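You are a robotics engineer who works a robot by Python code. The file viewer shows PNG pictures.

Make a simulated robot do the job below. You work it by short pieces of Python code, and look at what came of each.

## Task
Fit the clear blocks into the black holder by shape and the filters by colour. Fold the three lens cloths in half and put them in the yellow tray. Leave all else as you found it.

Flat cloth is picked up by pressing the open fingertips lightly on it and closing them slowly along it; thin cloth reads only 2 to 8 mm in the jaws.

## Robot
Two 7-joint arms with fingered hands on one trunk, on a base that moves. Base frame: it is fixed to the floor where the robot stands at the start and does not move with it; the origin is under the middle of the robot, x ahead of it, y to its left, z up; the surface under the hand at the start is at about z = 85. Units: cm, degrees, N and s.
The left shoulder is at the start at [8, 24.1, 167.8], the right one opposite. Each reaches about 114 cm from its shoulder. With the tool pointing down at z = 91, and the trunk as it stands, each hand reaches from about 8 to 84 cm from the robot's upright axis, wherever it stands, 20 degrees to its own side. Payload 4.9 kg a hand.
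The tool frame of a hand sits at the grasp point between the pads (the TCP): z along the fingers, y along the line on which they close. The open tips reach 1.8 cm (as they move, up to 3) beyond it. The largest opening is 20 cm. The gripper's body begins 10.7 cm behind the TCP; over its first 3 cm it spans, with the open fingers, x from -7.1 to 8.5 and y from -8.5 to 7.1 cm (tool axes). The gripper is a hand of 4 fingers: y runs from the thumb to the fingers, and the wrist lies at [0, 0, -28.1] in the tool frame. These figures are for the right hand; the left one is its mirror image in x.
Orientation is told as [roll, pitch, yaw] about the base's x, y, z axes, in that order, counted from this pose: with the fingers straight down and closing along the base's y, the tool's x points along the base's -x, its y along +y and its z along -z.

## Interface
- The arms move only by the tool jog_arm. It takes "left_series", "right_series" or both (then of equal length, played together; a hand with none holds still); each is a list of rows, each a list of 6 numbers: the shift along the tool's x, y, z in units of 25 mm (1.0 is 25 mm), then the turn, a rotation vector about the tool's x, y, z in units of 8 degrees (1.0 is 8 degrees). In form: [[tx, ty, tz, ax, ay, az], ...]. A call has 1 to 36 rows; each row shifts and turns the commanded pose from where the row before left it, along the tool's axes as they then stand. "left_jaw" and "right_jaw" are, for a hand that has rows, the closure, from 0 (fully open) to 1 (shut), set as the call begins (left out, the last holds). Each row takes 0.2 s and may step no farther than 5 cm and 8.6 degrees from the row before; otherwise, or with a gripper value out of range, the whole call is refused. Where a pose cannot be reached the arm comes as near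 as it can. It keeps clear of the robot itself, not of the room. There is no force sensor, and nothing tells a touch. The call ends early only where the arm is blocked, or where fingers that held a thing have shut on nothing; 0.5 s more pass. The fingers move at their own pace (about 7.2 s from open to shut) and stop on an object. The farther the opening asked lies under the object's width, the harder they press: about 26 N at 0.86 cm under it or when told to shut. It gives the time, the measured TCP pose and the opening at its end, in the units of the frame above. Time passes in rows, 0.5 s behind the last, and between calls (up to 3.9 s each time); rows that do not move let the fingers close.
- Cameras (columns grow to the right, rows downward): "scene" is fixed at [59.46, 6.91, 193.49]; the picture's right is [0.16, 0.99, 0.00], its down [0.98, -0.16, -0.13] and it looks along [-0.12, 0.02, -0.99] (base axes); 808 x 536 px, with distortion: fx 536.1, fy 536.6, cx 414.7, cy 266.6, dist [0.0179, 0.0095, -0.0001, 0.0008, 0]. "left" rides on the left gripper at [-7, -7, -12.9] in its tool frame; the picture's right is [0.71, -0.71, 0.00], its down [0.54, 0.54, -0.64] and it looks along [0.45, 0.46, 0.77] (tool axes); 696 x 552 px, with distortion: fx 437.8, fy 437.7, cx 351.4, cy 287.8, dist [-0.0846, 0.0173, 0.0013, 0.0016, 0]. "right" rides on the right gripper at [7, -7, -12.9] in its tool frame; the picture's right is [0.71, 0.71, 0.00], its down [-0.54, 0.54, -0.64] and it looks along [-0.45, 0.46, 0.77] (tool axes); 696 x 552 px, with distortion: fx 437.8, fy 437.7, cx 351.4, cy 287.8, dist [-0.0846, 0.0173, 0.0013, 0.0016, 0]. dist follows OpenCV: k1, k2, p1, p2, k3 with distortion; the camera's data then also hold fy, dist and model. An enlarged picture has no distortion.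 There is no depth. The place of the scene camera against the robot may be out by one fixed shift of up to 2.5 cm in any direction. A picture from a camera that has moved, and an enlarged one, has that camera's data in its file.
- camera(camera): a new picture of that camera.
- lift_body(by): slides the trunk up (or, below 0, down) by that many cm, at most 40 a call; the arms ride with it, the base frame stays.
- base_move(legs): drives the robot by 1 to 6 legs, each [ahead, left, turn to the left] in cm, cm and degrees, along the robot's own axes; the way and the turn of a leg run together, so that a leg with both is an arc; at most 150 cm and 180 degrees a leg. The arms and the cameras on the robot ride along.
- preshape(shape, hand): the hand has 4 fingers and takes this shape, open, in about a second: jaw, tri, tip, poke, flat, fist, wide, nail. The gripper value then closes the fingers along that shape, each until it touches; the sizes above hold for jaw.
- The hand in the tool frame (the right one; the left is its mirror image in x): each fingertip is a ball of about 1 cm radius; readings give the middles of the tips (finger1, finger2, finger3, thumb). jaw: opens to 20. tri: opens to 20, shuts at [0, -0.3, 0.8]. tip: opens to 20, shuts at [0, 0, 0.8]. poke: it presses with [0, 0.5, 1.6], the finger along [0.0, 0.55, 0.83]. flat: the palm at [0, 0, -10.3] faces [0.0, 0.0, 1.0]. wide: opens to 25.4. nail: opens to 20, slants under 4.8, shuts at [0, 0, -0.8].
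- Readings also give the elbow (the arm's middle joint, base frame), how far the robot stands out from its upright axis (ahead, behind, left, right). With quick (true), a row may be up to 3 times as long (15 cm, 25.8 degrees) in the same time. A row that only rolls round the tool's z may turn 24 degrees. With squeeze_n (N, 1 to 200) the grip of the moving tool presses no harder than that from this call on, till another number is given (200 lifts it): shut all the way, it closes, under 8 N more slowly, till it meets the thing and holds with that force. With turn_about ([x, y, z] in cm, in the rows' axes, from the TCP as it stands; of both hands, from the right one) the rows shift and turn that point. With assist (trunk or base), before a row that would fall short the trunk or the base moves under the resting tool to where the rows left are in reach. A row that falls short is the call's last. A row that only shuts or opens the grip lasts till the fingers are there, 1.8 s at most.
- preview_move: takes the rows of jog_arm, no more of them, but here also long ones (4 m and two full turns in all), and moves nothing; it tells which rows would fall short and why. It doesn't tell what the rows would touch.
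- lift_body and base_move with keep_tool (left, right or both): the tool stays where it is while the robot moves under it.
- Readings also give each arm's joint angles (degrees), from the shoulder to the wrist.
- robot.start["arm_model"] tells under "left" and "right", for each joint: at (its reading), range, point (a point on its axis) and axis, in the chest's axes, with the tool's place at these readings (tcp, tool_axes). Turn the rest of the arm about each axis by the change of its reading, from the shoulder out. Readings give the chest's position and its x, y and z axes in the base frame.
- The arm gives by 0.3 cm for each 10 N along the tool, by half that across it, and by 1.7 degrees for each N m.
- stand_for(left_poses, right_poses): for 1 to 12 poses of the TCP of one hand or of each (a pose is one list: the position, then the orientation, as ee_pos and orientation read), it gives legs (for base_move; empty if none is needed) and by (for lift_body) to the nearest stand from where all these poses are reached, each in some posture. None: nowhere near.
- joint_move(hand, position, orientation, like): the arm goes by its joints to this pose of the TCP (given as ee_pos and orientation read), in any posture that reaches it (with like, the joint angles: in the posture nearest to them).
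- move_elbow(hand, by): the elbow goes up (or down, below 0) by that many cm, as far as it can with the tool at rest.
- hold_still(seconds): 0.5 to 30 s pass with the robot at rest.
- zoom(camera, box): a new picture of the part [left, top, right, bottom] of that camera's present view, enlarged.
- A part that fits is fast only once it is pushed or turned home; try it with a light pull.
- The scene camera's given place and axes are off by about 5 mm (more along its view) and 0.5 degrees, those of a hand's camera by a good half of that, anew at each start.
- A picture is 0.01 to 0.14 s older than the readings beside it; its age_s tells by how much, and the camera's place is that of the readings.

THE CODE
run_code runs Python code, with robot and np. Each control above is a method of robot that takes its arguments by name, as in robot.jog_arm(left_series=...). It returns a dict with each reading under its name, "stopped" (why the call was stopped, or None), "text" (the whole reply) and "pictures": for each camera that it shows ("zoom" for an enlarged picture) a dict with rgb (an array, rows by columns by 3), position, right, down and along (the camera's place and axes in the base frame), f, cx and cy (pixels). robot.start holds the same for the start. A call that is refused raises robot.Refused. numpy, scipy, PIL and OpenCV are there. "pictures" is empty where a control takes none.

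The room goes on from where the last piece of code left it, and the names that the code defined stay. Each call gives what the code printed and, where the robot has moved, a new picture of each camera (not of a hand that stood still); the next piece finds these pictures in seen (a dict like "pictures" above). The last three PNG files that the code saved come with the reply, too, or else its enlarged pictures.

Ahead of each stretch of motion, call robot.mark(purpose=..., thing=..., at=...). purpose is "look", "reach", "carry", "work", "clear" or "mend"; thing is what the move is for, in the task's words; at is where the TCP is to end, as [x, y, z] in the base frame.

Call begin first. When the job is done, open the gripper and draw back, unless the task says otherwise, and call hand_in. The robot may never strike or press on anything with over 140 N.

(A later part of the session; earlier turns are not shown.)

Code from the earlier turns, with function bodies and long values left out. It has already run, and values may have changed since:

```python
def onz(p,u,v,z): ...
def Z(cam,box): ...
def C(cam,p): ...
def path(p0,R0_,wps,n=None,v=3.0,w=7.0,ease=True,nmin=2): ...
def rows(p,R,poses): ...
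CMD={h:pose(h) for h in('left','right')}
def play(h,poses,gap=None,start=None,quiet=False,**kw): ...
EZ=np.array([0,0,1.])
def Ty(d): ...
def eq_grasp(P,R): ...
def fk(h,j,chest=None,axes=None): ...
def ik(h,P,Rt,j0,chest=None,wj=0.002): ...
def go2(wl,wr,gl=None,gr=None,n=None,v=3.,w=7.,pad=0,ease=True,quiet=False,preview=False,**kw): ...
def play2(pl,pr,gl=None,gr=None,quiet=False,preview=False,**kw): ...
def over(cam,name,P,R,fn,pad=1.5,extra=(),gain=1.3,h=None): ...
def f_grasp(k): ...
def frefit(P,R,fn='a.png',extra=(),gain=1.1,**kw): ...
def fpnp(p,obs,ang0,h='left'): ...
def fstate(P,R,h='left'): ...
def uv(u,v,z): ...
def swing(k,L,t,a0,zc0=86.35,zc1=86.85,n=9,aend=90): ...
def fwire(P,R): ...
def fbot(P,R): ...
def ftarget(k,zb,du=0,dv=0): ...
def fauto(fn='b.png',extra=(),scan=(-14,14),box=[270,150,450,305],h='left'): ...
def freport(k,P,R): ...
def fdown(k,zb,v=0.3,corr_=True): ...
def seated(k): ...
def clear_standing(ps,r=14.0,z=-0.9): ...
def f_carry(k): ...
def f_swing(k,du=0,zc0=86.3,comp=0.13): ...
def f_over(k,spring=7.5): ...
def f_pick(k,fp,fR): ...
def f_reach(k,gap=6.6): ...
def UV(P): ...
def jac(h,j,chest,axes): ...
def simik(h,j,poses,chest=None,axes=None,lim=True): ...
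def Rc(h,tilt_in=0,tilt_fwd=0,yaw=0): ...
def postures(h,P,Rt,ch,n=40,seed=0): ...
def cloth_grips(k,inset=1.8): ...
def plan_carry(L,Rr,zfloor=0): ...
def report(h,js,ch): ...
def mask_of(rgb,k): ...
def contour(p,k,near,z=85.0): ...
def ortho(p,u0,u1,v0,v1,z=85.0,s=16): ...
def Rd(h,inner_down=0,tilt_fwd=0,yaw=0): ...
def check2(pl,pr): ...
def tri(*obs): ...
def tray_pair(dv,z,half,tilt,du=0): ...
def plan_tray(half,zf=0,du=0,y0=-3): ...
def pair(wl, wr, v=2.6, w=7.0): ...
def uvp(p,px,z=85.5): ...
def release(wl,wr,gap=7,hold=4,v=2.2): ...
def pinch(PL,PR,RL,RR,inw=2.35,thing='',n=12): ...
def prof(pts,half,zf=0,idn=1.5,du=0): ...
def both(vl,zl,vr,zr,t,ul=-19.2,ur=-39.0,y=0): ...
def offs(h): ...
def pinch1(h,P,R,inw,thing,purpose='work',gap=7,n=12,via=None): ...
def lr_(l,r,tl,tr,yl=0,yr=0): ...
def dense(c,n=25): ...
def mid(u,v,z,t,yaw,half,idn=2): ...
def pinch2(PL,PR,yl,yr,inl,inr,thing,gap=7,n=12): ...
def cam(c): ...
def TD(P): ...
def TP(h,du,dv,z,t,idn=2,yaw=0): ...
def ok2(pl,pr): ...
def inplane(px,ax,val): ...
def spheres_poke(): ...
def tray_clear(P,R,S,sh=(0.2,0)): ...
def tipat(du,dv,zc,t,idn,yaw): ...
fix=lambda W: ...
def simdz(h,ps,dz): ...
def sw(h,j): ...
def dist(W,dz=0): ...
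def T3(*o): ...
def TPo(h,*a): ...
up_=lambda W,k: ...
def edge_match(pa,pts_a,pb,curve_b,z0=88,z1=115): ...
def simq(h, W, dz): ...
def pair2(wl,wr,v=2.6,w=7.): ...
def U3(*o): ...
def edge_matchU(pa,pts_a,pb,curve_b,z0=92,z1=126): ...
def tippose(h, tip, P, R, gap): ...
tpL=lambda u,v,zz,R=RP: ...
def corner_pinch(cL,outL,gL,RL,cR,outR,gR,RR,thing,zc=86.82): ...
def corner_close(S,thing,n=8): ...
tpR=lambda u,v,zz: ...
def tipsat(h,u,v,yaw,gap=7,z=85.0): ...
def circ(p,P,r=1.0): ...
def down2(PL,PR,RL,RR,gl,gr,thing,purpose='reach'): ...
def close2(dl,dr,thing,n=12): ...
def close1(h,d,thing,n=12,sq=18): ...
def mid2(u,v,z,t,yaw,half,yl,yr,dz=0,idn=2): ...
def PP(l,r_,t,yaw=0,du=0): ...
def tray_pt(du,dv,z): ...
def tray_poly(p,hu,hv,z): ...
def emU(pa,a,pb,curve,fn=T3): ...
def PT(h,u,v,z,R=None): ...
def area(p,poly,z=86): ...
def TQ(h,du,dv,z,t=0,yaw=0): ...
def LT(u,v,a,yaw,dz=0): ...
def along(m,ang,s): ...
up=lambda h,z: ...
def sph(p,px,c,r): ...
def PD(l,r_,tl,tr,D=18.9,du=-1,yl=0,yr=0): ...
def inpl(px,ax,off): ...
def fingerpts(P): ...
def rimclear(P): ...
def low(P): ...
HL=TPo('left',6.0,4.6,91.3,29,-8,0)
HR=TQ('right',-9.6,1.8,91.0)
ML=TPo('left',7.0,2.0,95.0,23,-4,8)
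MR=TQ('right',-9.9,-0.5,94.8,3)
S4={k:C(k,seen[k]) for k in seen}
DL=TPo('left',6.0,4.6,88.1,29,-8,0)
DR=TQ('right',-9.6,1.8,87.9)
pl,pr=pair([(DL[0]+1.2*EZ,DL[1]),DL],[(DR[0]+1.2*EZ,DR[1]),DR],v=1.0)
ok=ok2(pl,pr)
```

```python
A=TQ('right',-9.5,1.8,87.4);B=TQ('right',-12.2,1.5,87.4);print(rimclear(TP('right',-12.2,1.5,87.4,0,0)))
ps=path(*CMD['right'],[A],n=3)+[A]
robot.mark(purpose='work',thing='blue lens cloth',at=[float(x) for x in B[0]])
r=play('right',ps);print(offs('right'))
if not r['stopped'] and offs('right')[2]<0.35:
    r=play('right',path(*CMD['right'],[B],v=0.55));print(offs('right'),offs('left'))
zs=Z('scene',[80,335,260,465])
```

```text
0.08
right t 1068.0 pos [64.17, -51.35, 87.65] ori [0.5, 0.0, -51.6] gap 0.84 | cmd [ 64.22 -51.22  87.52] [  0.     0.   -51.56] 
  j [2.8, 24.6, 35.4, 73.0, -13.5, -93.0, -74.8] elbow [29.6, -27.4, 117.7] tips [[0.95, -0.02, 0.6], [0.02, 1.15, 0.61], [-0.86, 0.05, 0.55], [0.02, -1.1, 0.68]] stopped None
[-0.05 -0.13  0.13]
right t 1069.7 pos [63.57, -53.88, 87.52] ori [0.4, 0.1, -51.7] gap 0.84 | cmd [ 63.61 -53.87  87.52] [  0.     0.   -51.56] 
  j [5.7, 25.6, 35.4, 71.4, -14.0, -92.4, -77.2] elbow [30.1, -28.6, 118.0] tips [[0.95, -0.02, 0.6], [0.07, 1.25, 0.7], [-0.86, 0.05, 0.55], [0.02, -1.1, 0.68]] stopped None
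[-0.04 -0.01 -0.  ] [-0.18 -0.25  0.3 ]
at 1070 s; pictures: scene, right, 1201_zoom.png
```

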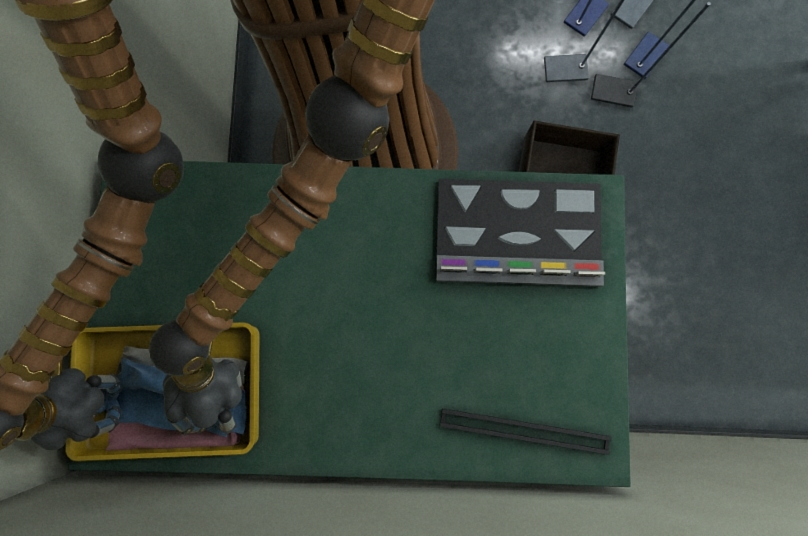

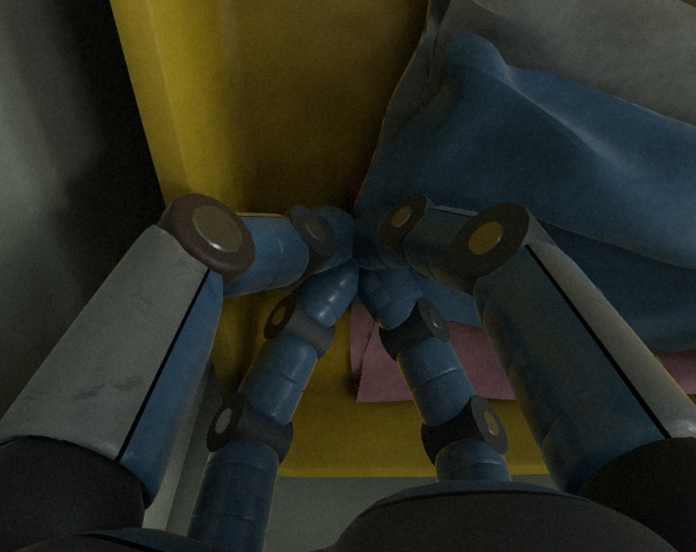

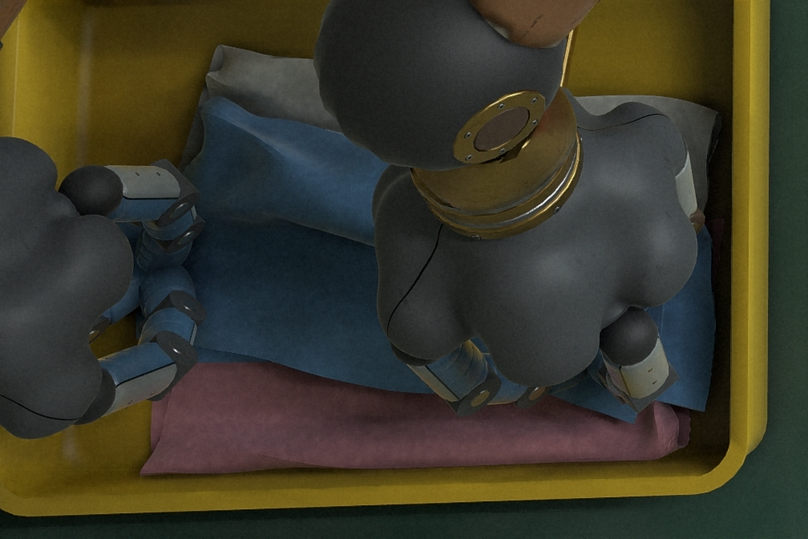

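```python
L1=TPo('left',9.3,6.0,90.5,28,-7,0);L2=TPo('left',10.0,5.0,98,20,-3,0)
R1=TQ('right',-12.2,1.5,90.0);R2=TQ('right',-10.5,3.5,98,5)
pl,pr=pair([L1,L2],[R1,R2],v=1.6,w=5);ok=ok2(pl,pr);print(len(pl),ok)
if ok:
    robot.mark(purpose='clear',thing='blue lens cloth',at=[float(x) for x in L2[0]])
    r=play2(pl,pr)
zs=Z('scene',[80,335,260,465])
```

```text
9 True
left t 1071.2 pos [69.86, -32.86, 95.52] ori [20.9, 13.4, -140.1] gap 0.4 | cmd [ 69.86 -32.86  95.52] [  20.9   13.4 -140.1] 
  j [-41.8, 39.9, -10.4, 50.9, -6.7, -69.1, -0.4] elbow [31.2, 2.4, 125.2] tips [[-1.25, 0.03, 0.97], [0.02, 1.27, 1.0], [1.19, 0.04, 0.77], [0.01, -1.22, 0.94]] stopped stopped in row 7 (right hand): the held thing left the tool; the commanded pose is now the measured one
right t 1071.2 pos [64.56, -53.27, 95.5] ori [1.8, -1.6, -51.6] gap 0.44 | cmd [ 64.56 -53.27  95.5 ] [  1.8  -1.6 -51.6] 
  j [2.8, 26.1, 36.1, 82.5, -14.0, -101.3, -77.8] elbow [30.6, -27.5, 118.2] tips [[1.21, -0.09, 0.77], [-0.05, 1.35, 0.87], [-1.18, -0.03, 0.78], [0.02, -1.32, 0.91]] stopped stopped in row 7 (right hand): the held thing left the tool; the commanded pose is now the measured one
at 1071 s; pictures: scene, right, left, 1205_zoom.png
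```

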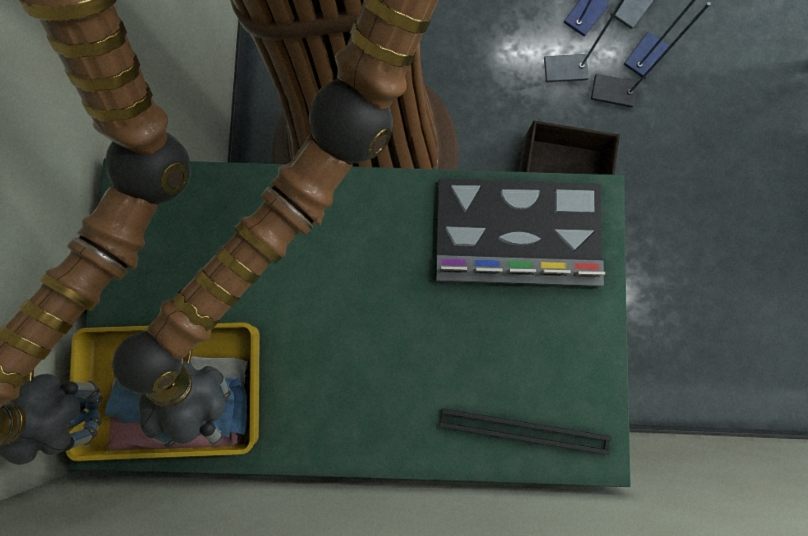

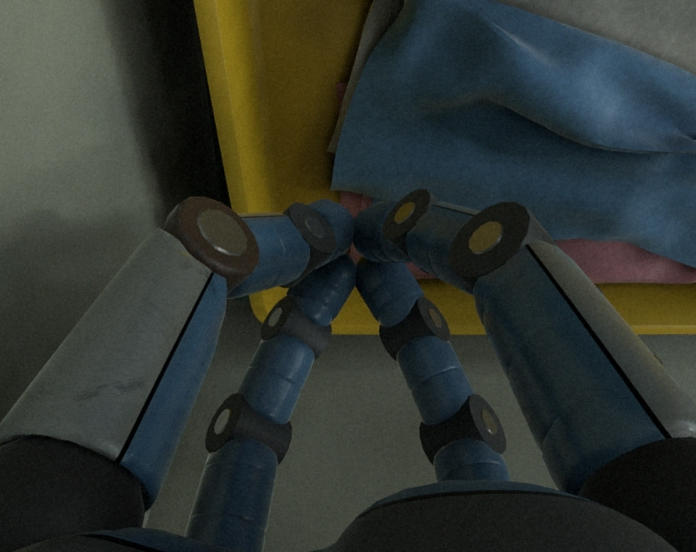

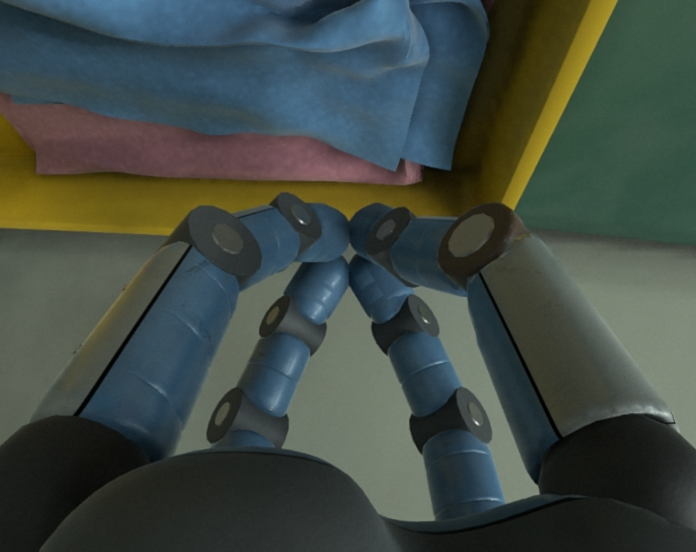

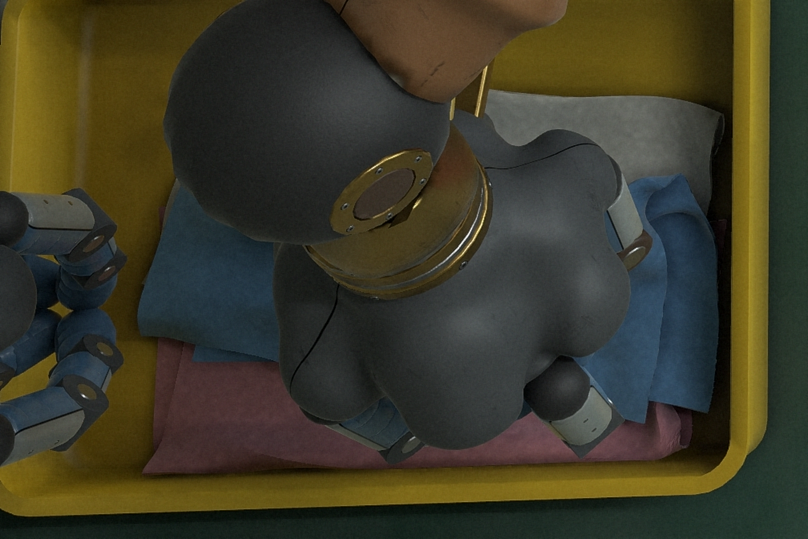

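```python
S5={k:C(k,seen[k]) for k in seen};zs5=C('scene',zs)
zl5=C('left',Z('left',[150,0,520,220]));zr5=C('right',Z('right',[310,0,696,280]));zs6=C('scene',Z('scene',[95,395,165,445]))
print('topL',T3((zs5,646,422),(S5['left'],397,171)),'lowL',T3((zs5,709,412),(S5['left'],450,169)))
print('topR',T3((zs5,140,336),(S5['right'],332,190)))
for px in[(194,361),(194,343),(240,362),(240,352),(280,360)]: print(px,TD(onz(zs5,*px,86.1)))
```

```text
topL ([11.2, 9.4], 87.07, 0.6) lowL ([14.0, 9.1], 87.02, 0.2)
topR ([-12.8, 4.7], 85.93, 1.4)
(194, 361) [-10.2   6. ]
(194, 343) [-10.2   5.2]
(240, 362) [-8.1  6.1]
(240, 352) [-8.1  5.7]
(280, 360) [-6.2  6.1]
at 1071 s; pictures: 1207_zoom.png, 1208_zoom.png, 1209_zoom.png
```

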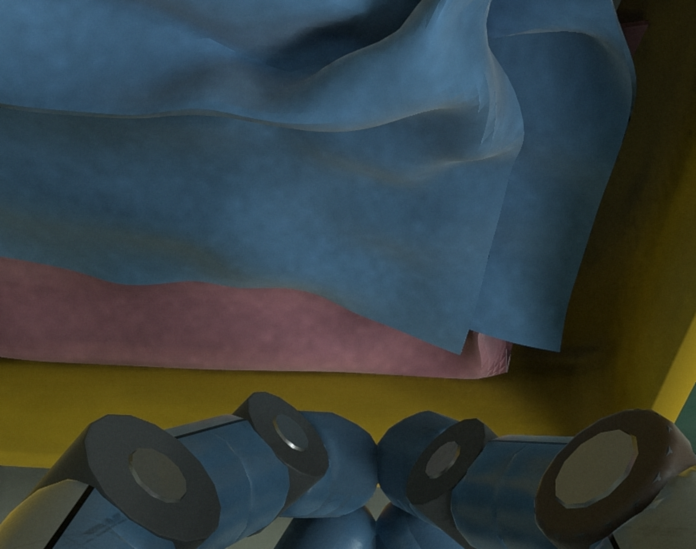

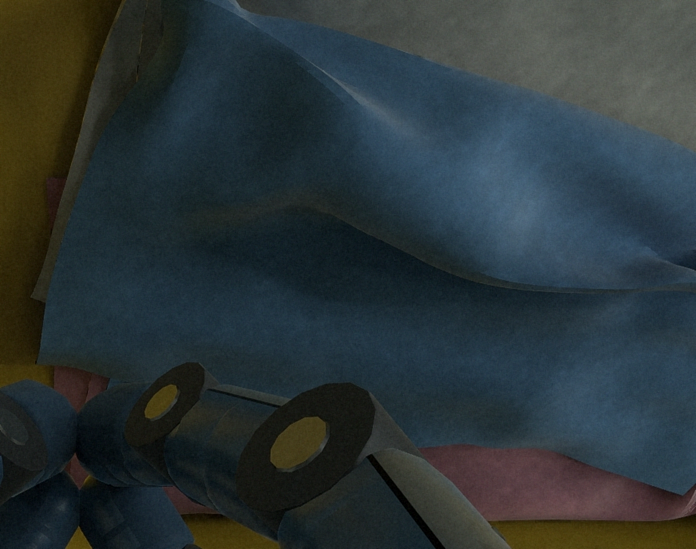

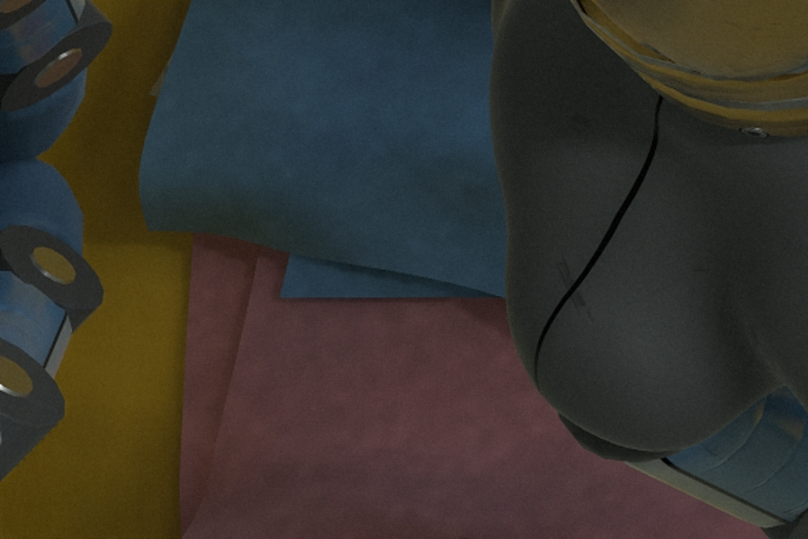

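```python
print('valley',[TD(onz(S4['left'],*p,86.7)).tolist() for p in[(365,135),(330,110),(250,85)]])
for t,i in[(10,-8),(12,-8),(12,0)]:
    P=TP('right',-9.0,6.6,87.7,t,i,0);print(t,i,low(P),rimclear(P))
for t in(16,18,20):
    A=TP('left',7.3,0.0,88.3,t,0,0);B=TP('left',10.0,-1.8,88.3,t,0,0);print(t,dist(A),low(A),rimclear(B))
```

```text
valley [[6.0, 2.1], [4.8, 0.9], [2.1, -0.2]]
10 -8 [(85.65, [-9.8, 5.9]), (85.89, [-8.0, 5.8]), (85.95, [-9.8, 7.6]), (86.19, [-8.0, 7.6])] 1.02
12 -8 [(85.62, [-9.8, 5.9]), (85.86, [-8.0, 5.9]), (85.99, [-9.8, 7.7]), (86.23, [-8.0, 7.6])] 1.14
12 0 [(85.73, [-9.9, 5.9]), (85.73, [-8.1, 5.9]), (86.1, [-9.9, 7.6]), (86.1, [-8.1, 7.6])] 1.38
16 85.9 [(86.29, [6.4, -0.6]), (86.29, [8.2, -0.6]), (86.77, [6.4, 1.1]), (86.77, [8.2, 1.1])] 1.83
18 85.4 [(86.27, [6.4, -0.6]), (86.27, [8.2, -0.6]), (86.81, [6.4, 1.1]), (86.81, [8.2, 1.1])] 1.74
20 85.0 [(86.25, [6.4, -0.6]), (86.25, [8.2, -0.6]), (86.85, [6.4, 1.1]), (86.85, [8.2, 1.1])] 1.66
at 1071 s; pictures: none, as the robot has not moved
```

```python
HL=TPo('left',7.6,1.2,91.6,22,0,0);HR=TPo('right',-9.0,6.75,90.6,12,-12,0)
print(dist(TP('left',7.6,1.2,88.3,22,0,0)),rimclear(TP('right',-9.0,6.75,87.6,12,-12,0)),low(TP('right',-9.0,6.75,87.6,12,-12,0)))
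W_=HR[0]-28.1*HR[1][:,2];print('wrist U',UV(W_))
pl,pr=pair([HL],[HR],v=1.3,w=4.5);ok=ok2(pl,pr);print(len(pl),ok);check2(pl,pr)
if ok:
    robot.mark(purpose='reach',thing='blue lens cloth',at=[float(x) for x in HL[0]])
    r=play2(pl,pr,gl=0.5,gr=0.5)
print(offs('left'),offs('right'))
zs=Z('scene',[80,335,260,465])
```

```text
85.2 0.82 [(85.47, [-9.7, 6.1]), (85.83, [-8.0, 6.0]), (85.84, [-9.7, 7.8]), (86.2, [-8.0, 7.7])]
wrist U [-43.71  72.28 117.61]
8 True
left j3 -11..-10 j4min 40 j6min -68 j7 -0..7 elbowU 5..7 elbow r min 31 zmin 126 wristU min -22
right j3 36..41 j4min 71 j6min -100 j7 -82..-78 elbowU -23..-22 elbow r min 42 zmin 119 wristU min -44
left t 1073.2 pos [65.38, -34.1, 91.29] ori [15.9, 15.5, -139.4] gap 0.4 | cmd [ 65.33 -34.13  91.3 ] [  15.94   15.36 -139.4 ] 
  j [-46.2, 41.9, -11.7, 42.3, -9.6, -69.1, 6.6] elbow [30.1, -0.1, 126.3] tips [[-1.25, 0.03, 0.97], [0.02, 1.27, 1.0], [1.19, 0.04, 0.77], [0.01, -1.22, 0.94]] stopped None
right t 1073.2 pos [69.19, -51.3, 90.68] ori [17.1, -0.2, -50.3] gap 0.44 | cmd [ 69.19 -51.29  90.72] [ 16.91  -0.18 -50.32] 
  j [4.9, 27.6, 40.4, 73.0, -0.5, -91.7, -82.1] elbow [31.2, -28.7, 118.7] tips [[1.21, -0.09, 0.77], [-0.05, 1.35, 0.87], [-1.24, -0.02, 0.95], [0.02, -1.32, 0.91]] stopped None
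[ 0.05  0.03 -0.01] [-0.   -0.01 -0.04]
at 1073 s; pictures: scene, right, left, 1212_zoom.png
```

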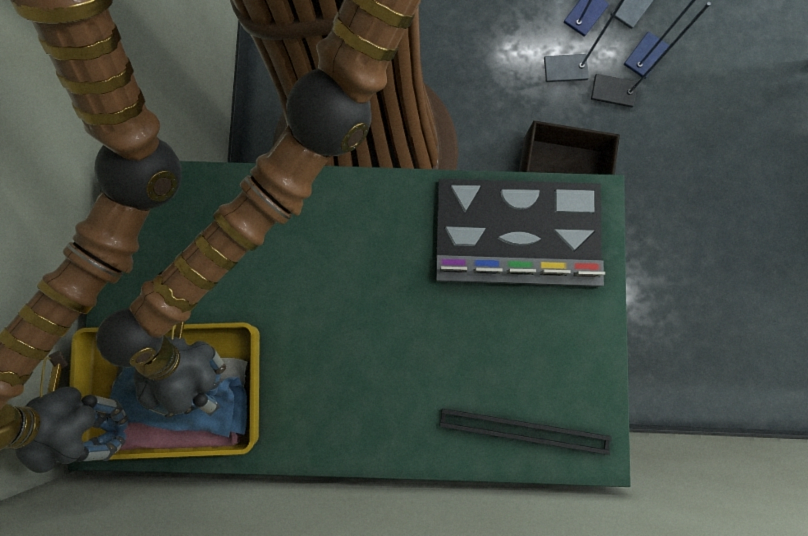

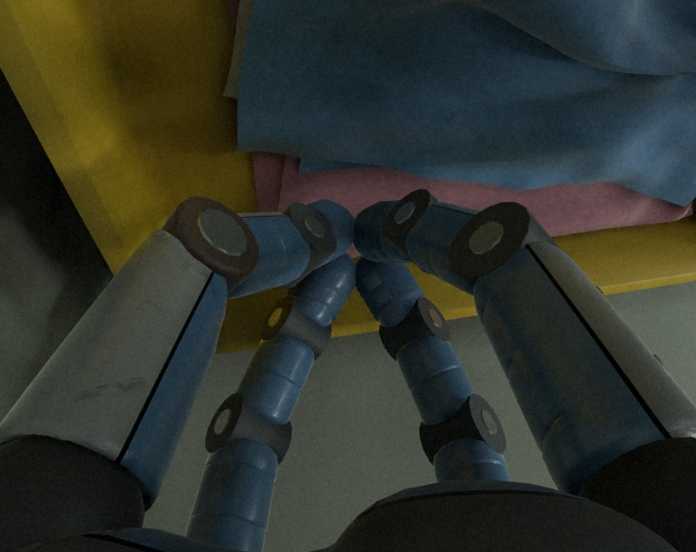

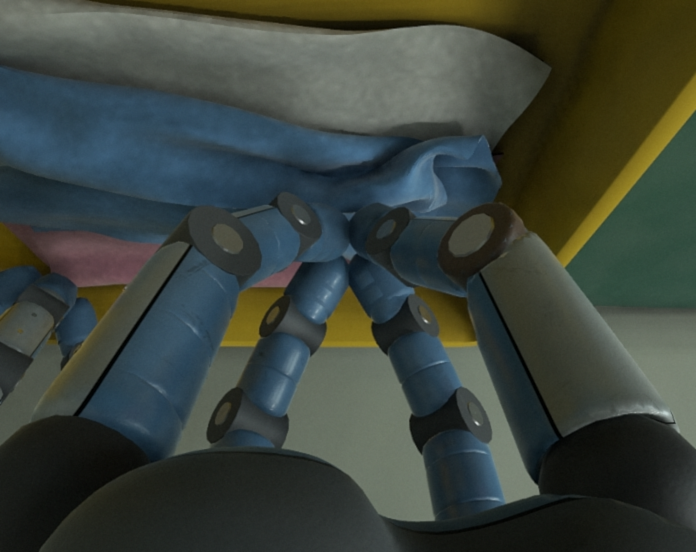

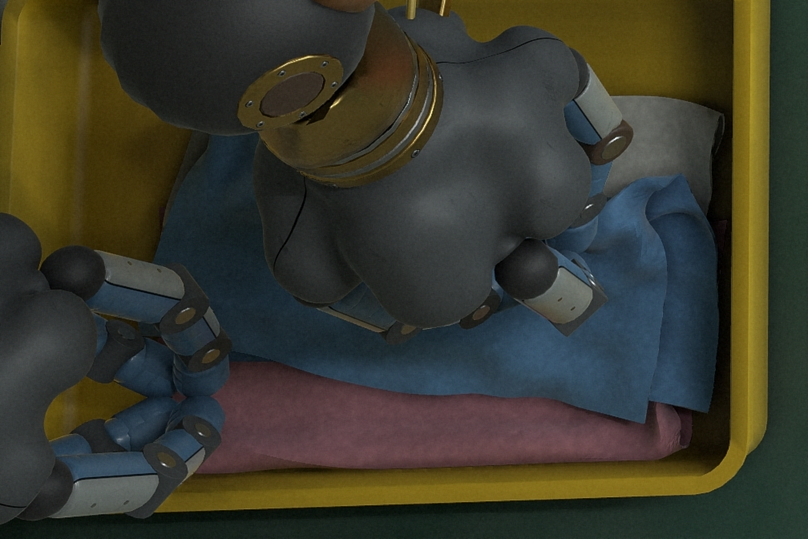

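```python
oL=offs('left').copy();oR=offs('right').copy()
S6={k:C(k,seen[k]) for k in seen}
zr6=C('right',Z('right',[220,100,440,240]));zl6=C('left',Z('left',[280,100,520,240]))
print('lowR',T3((zs5,194,361),(S6['right'],298,170)))
for px in[(298,170),(301,157),(340,169),(340,162),(380,168)]: print(px,TD(onz(S6['right'],*px,85.9)))
print('valley',T3((S6['left'],345,183),(S5['left'],322,32)))
print('wall top',T3((S6['left'],433,154),(zs5,646,205)))
print('creaseL',T3((S6['left'],484,135),(zs5,684,176)))
```

```text
lowR ([-10.5, 6.0], 85.62, 0.6)
(298, 170) [-10.5   5.8]
(301, 157) [-10.3   5.2]
(340, 169) [-8.7  5.9]
(340, 162) [-8.7  5.6]
(380, 168) [-7.   6.1]
valley ([7.6, 1.9], 86.18, 1.6)
wall top ([11.1, -0.4], 86.75, 1.1)
creaseL ([12.8, -1.6], 86.93, 0.1)
at 1073 s; pictures: 1214_zoom.png, 1215_zoom.png
```

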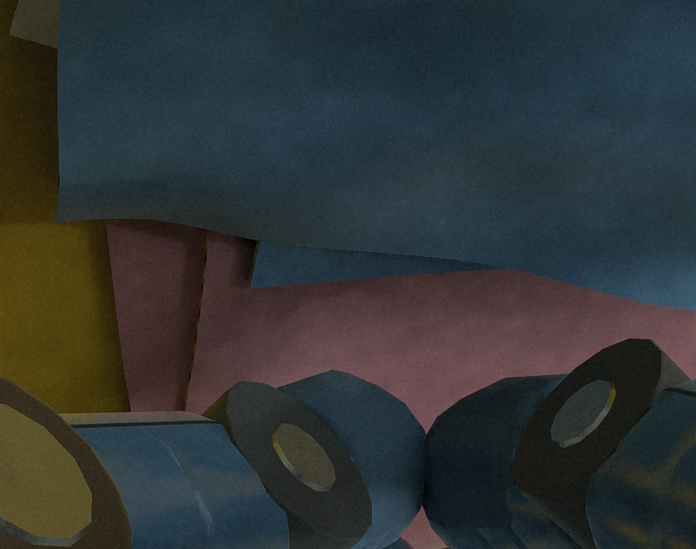

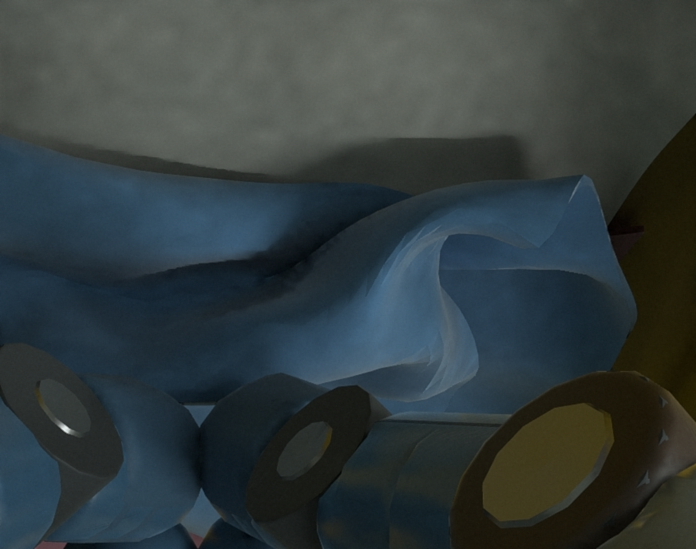

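```python
DL=TPo('left',7.6,1.5,88.4,23,0,0);DR=TPo('right',-9.3,6.65,87.55,12,-12,0)
print(dist(DL),rimclear(DR))
pl,pr=pair([(DL[0]+1.2*EZ,DL[1]),DL],[(DR[0]+1.2*EZ,DR[1]),DR],v=0.9);ok=ok2(pl,pr)
if ok:
    robot.mark(purpose='reach',thing='blue lens cloth',at=[float(x) for x in DL[0]])
    r=play2(pl,pr)
    print(offs('left'),offs('right'))
    if not r['stopped'] and offs('left')[2]<0.3 and offs('right')[2]<0.45:
        E=TPo('left',10.1,0.4,88.4,22,0,0);print(rimclear(E),dist(E))
        robot.mark(purpose='work',thing='blue lens cloth',at=[float(x) for x in E[0]])
        r=play('left',path(*CMD['left'],[E],v=0.55))
        print(offs('left'),offs('right'))
zs=Z('scene',[80,335,260,465])
```

```text
85.1 0.9
left t 1074.9 pos [65.7, -34.35, 88.53] ori [16.4, 16.1, -139.3] gap 0.48 | cmd [ 65.71 -34.27  88.41] [  16.71   16.04 -139.19] 
  j [-47.2, 44.9, -12.0, 32.5, -10.3, -62.2, 8.8] elbow [30.7, -1.59, 128.0] tips [[-1.25, 0.03, 0.97], [0.02, 1.27, 1.0], [1.19, 0.04, 0.77], [0.03, -1.15, 0.83]] stopped None
right t 1074.9 pos [68.95, -51.67, 87.78] ori [17.1, -0.3, -50.3] gap 0.44 | cmd [ 68.94 -51.61  87.59] [ 16.91  -0.18 -50.32] 
  j [6.3, 27.6, 40.1, 68.5, -0.4, -87.7, -83.1] elbow [31.1, -29.2, 118.7] tips [[1.22, 0.16, 0.83], [-0.05, 1.35, 0.87], [-1.27, 0.06, 0.82], [-0.05, -1.14, 0.81]] stopped None
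[-0.01 -0.08  0.12] [ 0.01 -0.06  0.19]
1.54 83.1
left t 1076.7 pos [64.9, -31.67, 88.5] ori [16.0, 15.6, -139.4] gap 0.51 | cmd [ 64.9  -31.66  88.41] [  15.94   15.36 -139.4 ] 
  j [-44.9, 38.4, -11.9, 44.4, -10.0, -67.5, 6.2] elbow [29.3, 1.7, 124.3] tips [[-1.22, -0.08, 0.79], [0.02, 1.27, 1.0], [1.19, 0.04, 0.77], [0.03, -1.15, 0.83]] stopped None
[ 0.   -0.01  0.09] [ 0.05 -0.04  0.21]
at 1077 s; pictures: scene, right, left, 1219_zoom.png
```

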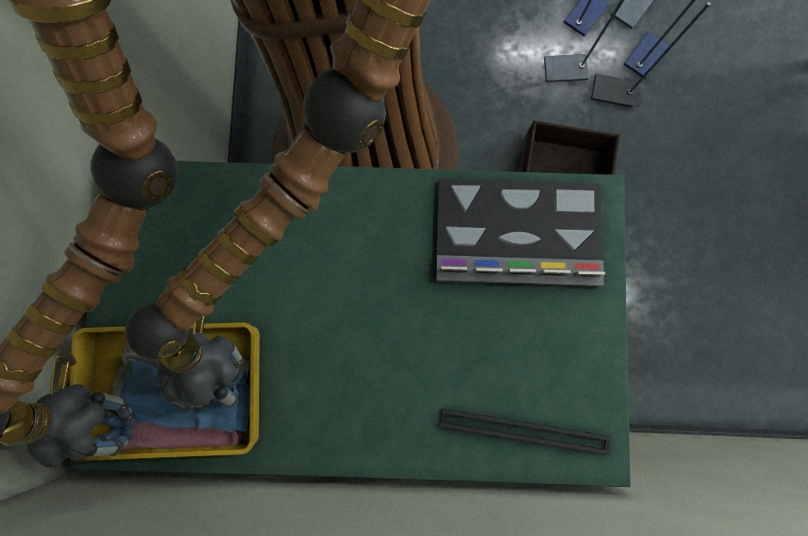

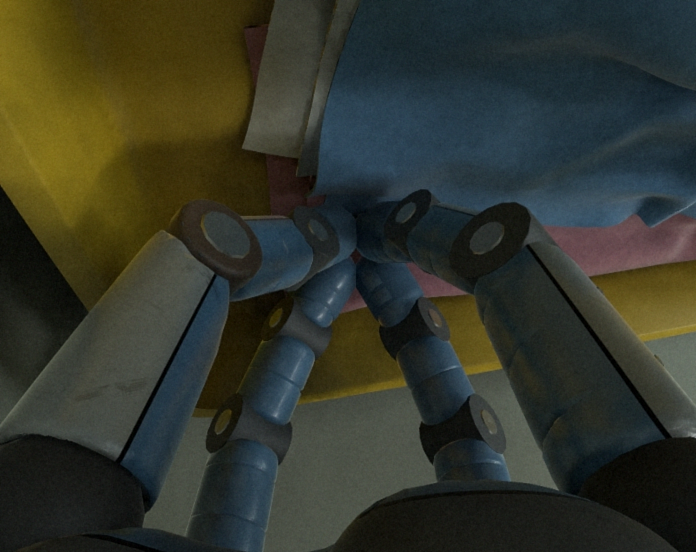

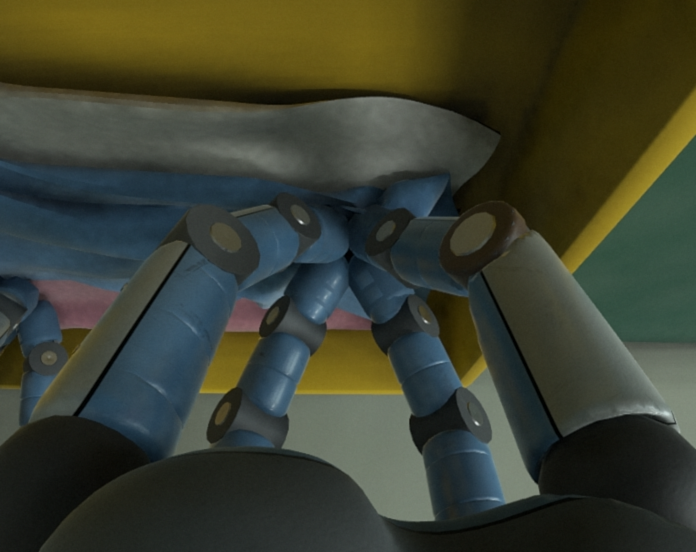

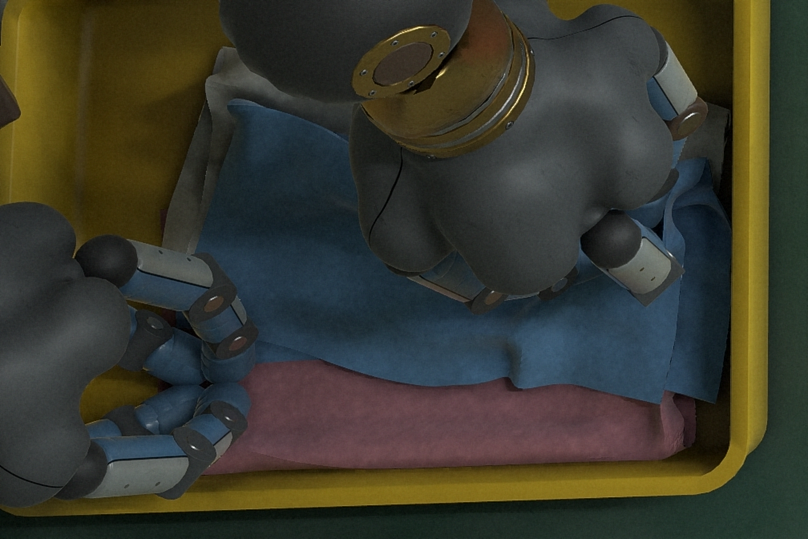

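```python
U1=TPo('left',10.1,0.6,90.4,22,0,0);U2=TPo('left',9.0,5.0,90.8,29,-4,0);U3_=TPo('left',8.7,5.7,89.6,30,-5,0);DL=TPo('left',8.7,5.7,88.5,30,-5,0);E=TPo('left',10.5,5.6,88.47,30,-1,0)
print([dist(x) for x in(U2,U3_,DL,E)],rimclear(DL),rimclear(E),low(DL)[:2])
ps=path(*CMD['left'],[U1,U2,U3_,DL],v=1.1,w=4)
t=robot.preview_move(left_series=rows(*CMD['left'],ps+[E]).tolist())['text'];print(t[:200])
if 'every row is in reach' in t:
    robot.mark(purpose='reach',thing='blue lens cloth',at=[float(x) for x in DL[0]])
    r=play('left',ps);print(offs('left'))
    if not r['stopped'] and offs('left')[2]<0.3:
        robot.mark(purpose='work',thing='blue lens cloth',at=[float(x) for x in E[0]])
        r=play('left',path(*CMD['left'],[E],v=0.5));print(offs('left'),offs('right'))
zs=Z('scene',[80,335,260,465])
```

```text
[83.2, 84.0, 84.6, 84.5] 2.23 0.8 [(86.31, [9.5, 5.3]), (86.44, [7.7, 5.3])]
every row is in reach
left fingertips at the last pose, as now bent (base frame): [[69.7, -32.7, 87.4], [71.2, -33.0, 88.2], [71.3, -31.2, 88.2], [69.9, -31.0, 87.4]]
left t 1079.2 pos [70.05, -33.69, 88.54] ori [25.2, 17.5, -138.9] gap 0.35 | cmd [ 70.   -33.65  88.51] [  25.25   17.47 -138.96] 
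  j [-43.7, 41.4, -13.0, 36.6, -12.6, -53.6, 7.7] elbow [30.9, 1.0, 126.0] tips [[-1.26, -0.01, 0.83], [0.02, 1.27, 1.0], [1.19, 0.04, 0.77], [0.07, -1.3, 0.9]] stopped None
[ 0.05 -0.04  0.03]
left t 1080.8 pos [70.06, -31.82, 88.43] ori [22.8, 19.9, -138.0] gap 0.55 | cmd [ 70.11 -31.85  88.48] [  22.81   20.05 -137.74] 
  j [-43.4, 41.0, -13.6, 37.5, -14.8, -57.0, 9.1] elbow [30.8, 1.2, 125.7] tips [[-1.26, -0.01, 0.83], [0.02, 1.27, 1.0], [1.19, 0.04, 0.77], [-0.01, -1.31, 0.83]] stopped None
[-0.05  0.03 -0.05] [ 0.1  -0.02  0.21]
at 1081 s; pictures: scene, left, 1224_zoom.png
```

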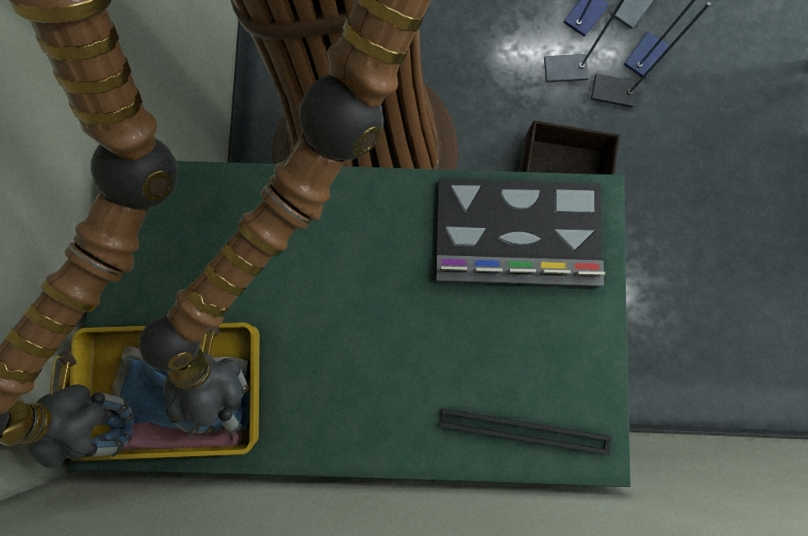

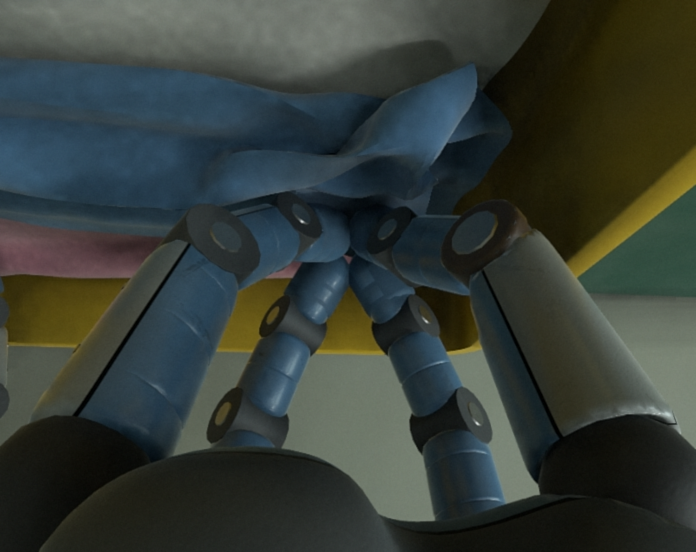

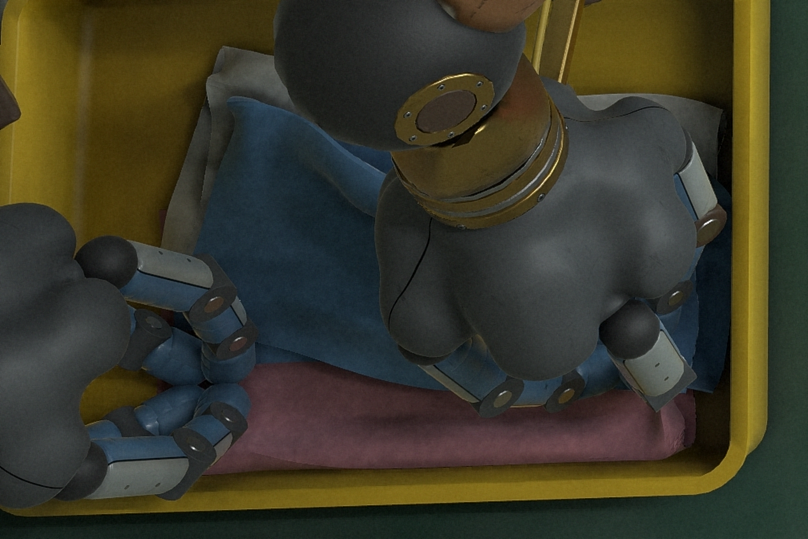

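```python
L1=TPo('left',10.4,5.7,90.6,30,-1,0);L2=TPo('left',11.5,1.0,97,20,-3,0)
R1=TPo('right',-9.3,6.65,90.0,12,-11,0);R2=TPo('right',-10.5,1.5,97,8,0,0)
pl,pr=pair([L1,L2],[R1,R2],v=1.7,w=5);ok=ok2(pl,pr);print(len(pl),ok)
if ok:
    robot.mark(purpose='clear',thing='blue lens cloth',at=[float(x) for x in L2[0]])
    r=play2(pl,pr)
zs=Z('scene',[80,335,260,465])
```

```text
9 True
left t 1083.1 pos [65.65, -30.34, 97.06] ori [16.4, 12.1, -140.6] gap 0.55 | cmd [ 65.65 -30.34  97.01] [  16.42   11.95 -140.36] 
  j [-41.4, 35.1, -10.7, 62.6, -5.8, -80.5, -1.2] elbow [29.3, 4.4, 122.6] tips [[-1.26, -0.01, 0.83], [0.02, 1.27, 1.0], [1.19, 0.04, 0.77], [-0.01, -1.31, 0.83]] stopped None
right t 1083.1 pos [63.74, -52.21, 97.02] ori [5.5, -5.6, -51.8] gap 0.51 | cmd [ 63.68 -52.21  97.04] [  5.68  -5.65 -51.84] 
  j [0.0, 21.4, 37.2, 90.9, -9.2, -100.8, -76.7] elbow [27.5, -26.5, 116.4] tips [[1.35, -0.02, 0.94], [0.0, 1.31, 0.83], [-1.3, 0.07, 0.86], [0.03, -1.33, 0.88]] stopped None
at 1083 s; pictures: scene, right, left, 1228_zoom.png
```

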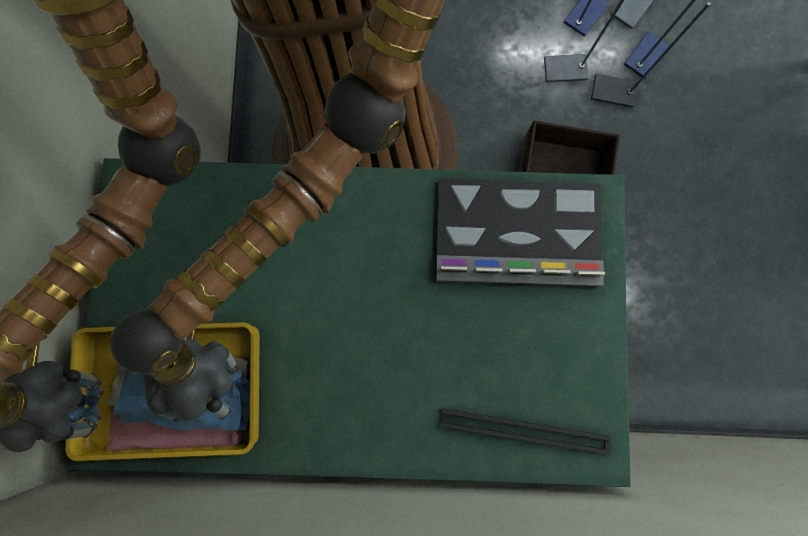

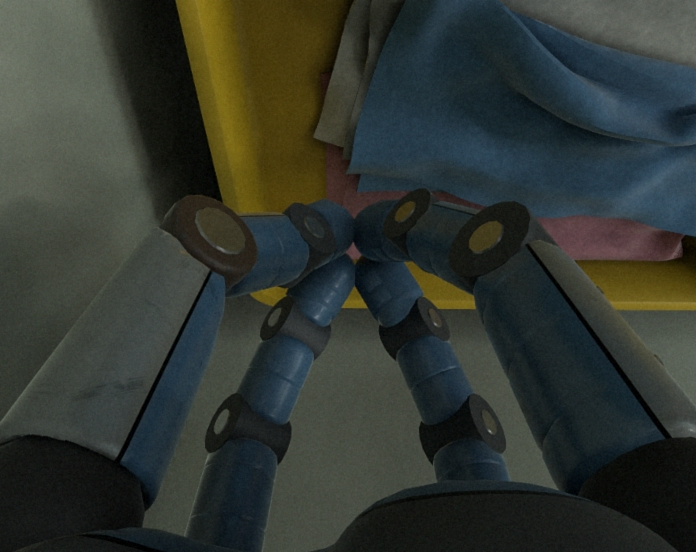

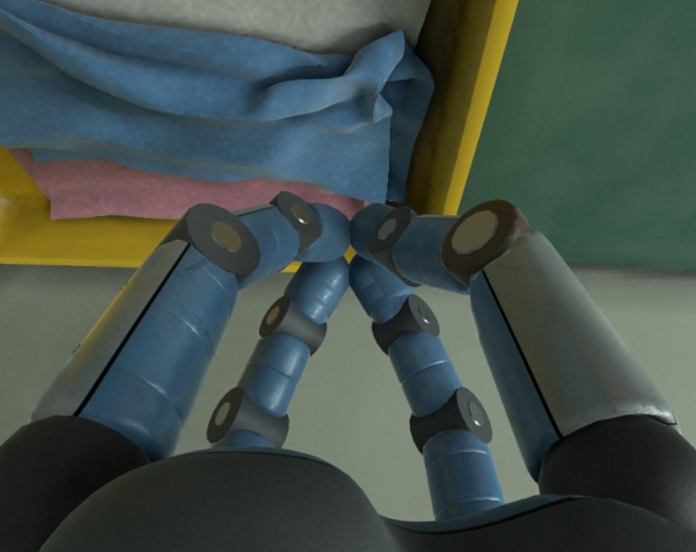

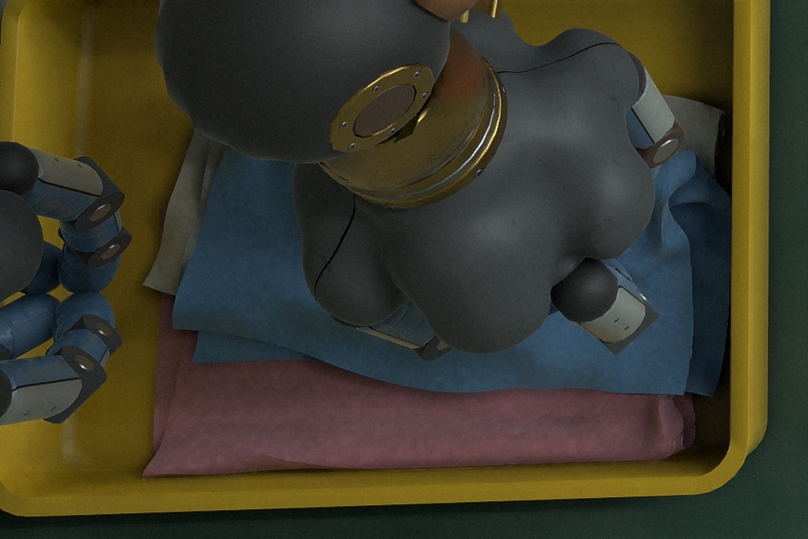

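```python
S7={k:C(k,seen[k]) for k in seen};zs7=C('scene',zs)
zl7=C('left',Z('left',[150,0,470,230]));zr7=C('right',Z('right',[330,0,696,260]))
P=[onz(zs7,*p,z) for p,z in[((232,98),86.8),((173,329),86.1),((196,333),86),((193,361),85.9),((310,360),86),((450,393),86.4),((600,391),86.5),((714,396),86.8),((731,210),86.8),((694,152),87.5)]]
P+=[onz(S7['left'],*p,86.9) for p in[(360,52),(330,55),(250,38),(150,25),(50,15)]]
Q=np.array([TD(p) for p in P]);print(Q.tolist())
x,y=Q.T;A=abs(x@np.roll(y,1)-y@np.roll(x,1))/2;print('area',A,A/(24.6*25.5))
print('crumple',T3((zs7,694,152),(S7['left'],402,32)))
print('right cam crease',[TD(onz(S7['right'],*p,86.9)).tolist() for p in[(505,0),(600,42),(696,70)]])
```

```text
[[-8.4, -6.1], [-11.2, 4.5], [-10.2, 4.7], [-10.4, 6.0], [-4.9, 6.2], [1.8, 7.9], [8.8, 8.0], [14.2, 8.4], [15.0, 0.0], [13.5, -2.7], [11.5, -1.7], [10.1, -1.6], [6.6, -2.4], [2.1, -3.2], [-2.4, -3.9]]
area 264.155 0.42109835804240386
crumple ([13.4, -2.7], 87.02, 0.5)
right cam crease [[-4.1, -4.9], [0.7, -3.3], [6.1, -2.3]]
at 1083 s; pictures: 1230_zoom.png, 1231_zoom.png
```

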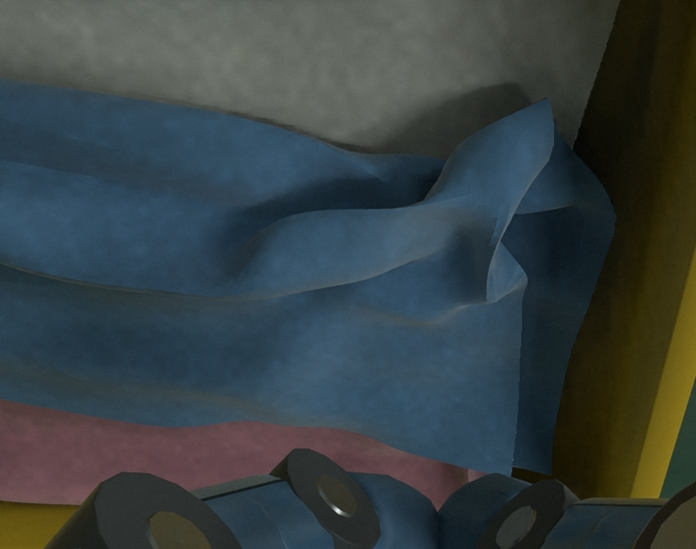

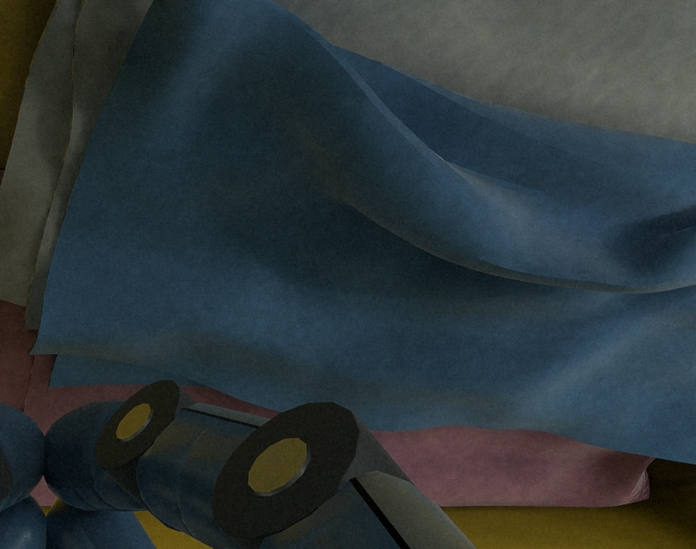

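```python
print('ridge',T3((S7['left'],200,118),(S7['right'],665,142)))
for z in(87.3,87.8): print(z,[TD(onz(C('left',zl7) if False else zl7,*p,z)).tolist() for p in[(0,266),(130,293),(250,298),(400,268),(300,212),(430,203)]])
PR=TPo('right',-0.5,5.9,88.05,6,-20,0);DL=TPo('left',6.6,0.7,88.5,20,-10,0);E=TPo('left',8.0,-2.3,88.4,17,-6,0)
print(low(PR),rimclear(PR),'\n',low(DL),dist(DL),rimclear(E),low(E))
a=fingerpts(PR);b=fingerpts(DL);print('finger gap',min(np.linalg.norm(x-y)-r1-r2 for x,r1 in a for y,r2 in b))
pl,pr=pair([(DL[0]+3*EZ,DL[1]),(DL[0]+1.2*EZ,DL[1]),DL],[(PR[0]+3*EZ,PR[1]),(PR[0]+1.2*EZ,PR[1]),PR],v=1.4,w=4.5);print(len(pl),ok2(pl,pr));check2(pl,pr)
print(UV(PR[0]-28.1*PR[1][:,2]),UV(DL[0]-28.1*DL[1][:,2]),np.linalg.norm(PR[0]-12*PR[1][:,2]-DL[0]+12*DL[1][:,2]))
```

```text
ridge ([4.2, -0.0], 89.64, 3.2)
87.3 [[0.3, 1.0], [3.3, 1.8], [6.3, 1.9], [10.1, 1.0], [7.9, -0.5], [10.9, -0.7]]
87.8 [[0.6, 0.6], [3.5, 1.4], [6.4, 1.5], [10.2, 0.6], [8.0, -0.8], [10.9, -1.1]]
[(85.95, [-1.0, 5.1]), (86.13, [-1.0, 6.9]), (86.55, [0.6, 5.1]), (86.74, [0.6, 6.8])] 1.06 
 [(86.32, [7.3, 0.1]), (86.61, [5.6, 0.0]), (86.93, [7.3, 1.8]), (87.22, [5.6, 1.7])] 83.2 2.85 [(86.3, [8.8, -2.9]), (86.48, [7.0, -3.0]), (86.82, [8.8, -1.2]), (87.0, [7.0, -1.3])]
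finger gap -0.009032390783591193
14 True
left j3 -10..-10 j4min 42 j6min -79 j7 -1..-0 elbowU 7..9 elbow r min 30 zmin 123 wristU min -18
right j3 37..41 j4min 66 j6min -103 j7 -77..-76 elbowU -21..-21 elbow r min 39 zmin 117 wristU min -40
[-38.9   73.92 114.35] [-18.28  60.43 114.51] 15.534372238770699
at 1083 s; pictures: scene
```

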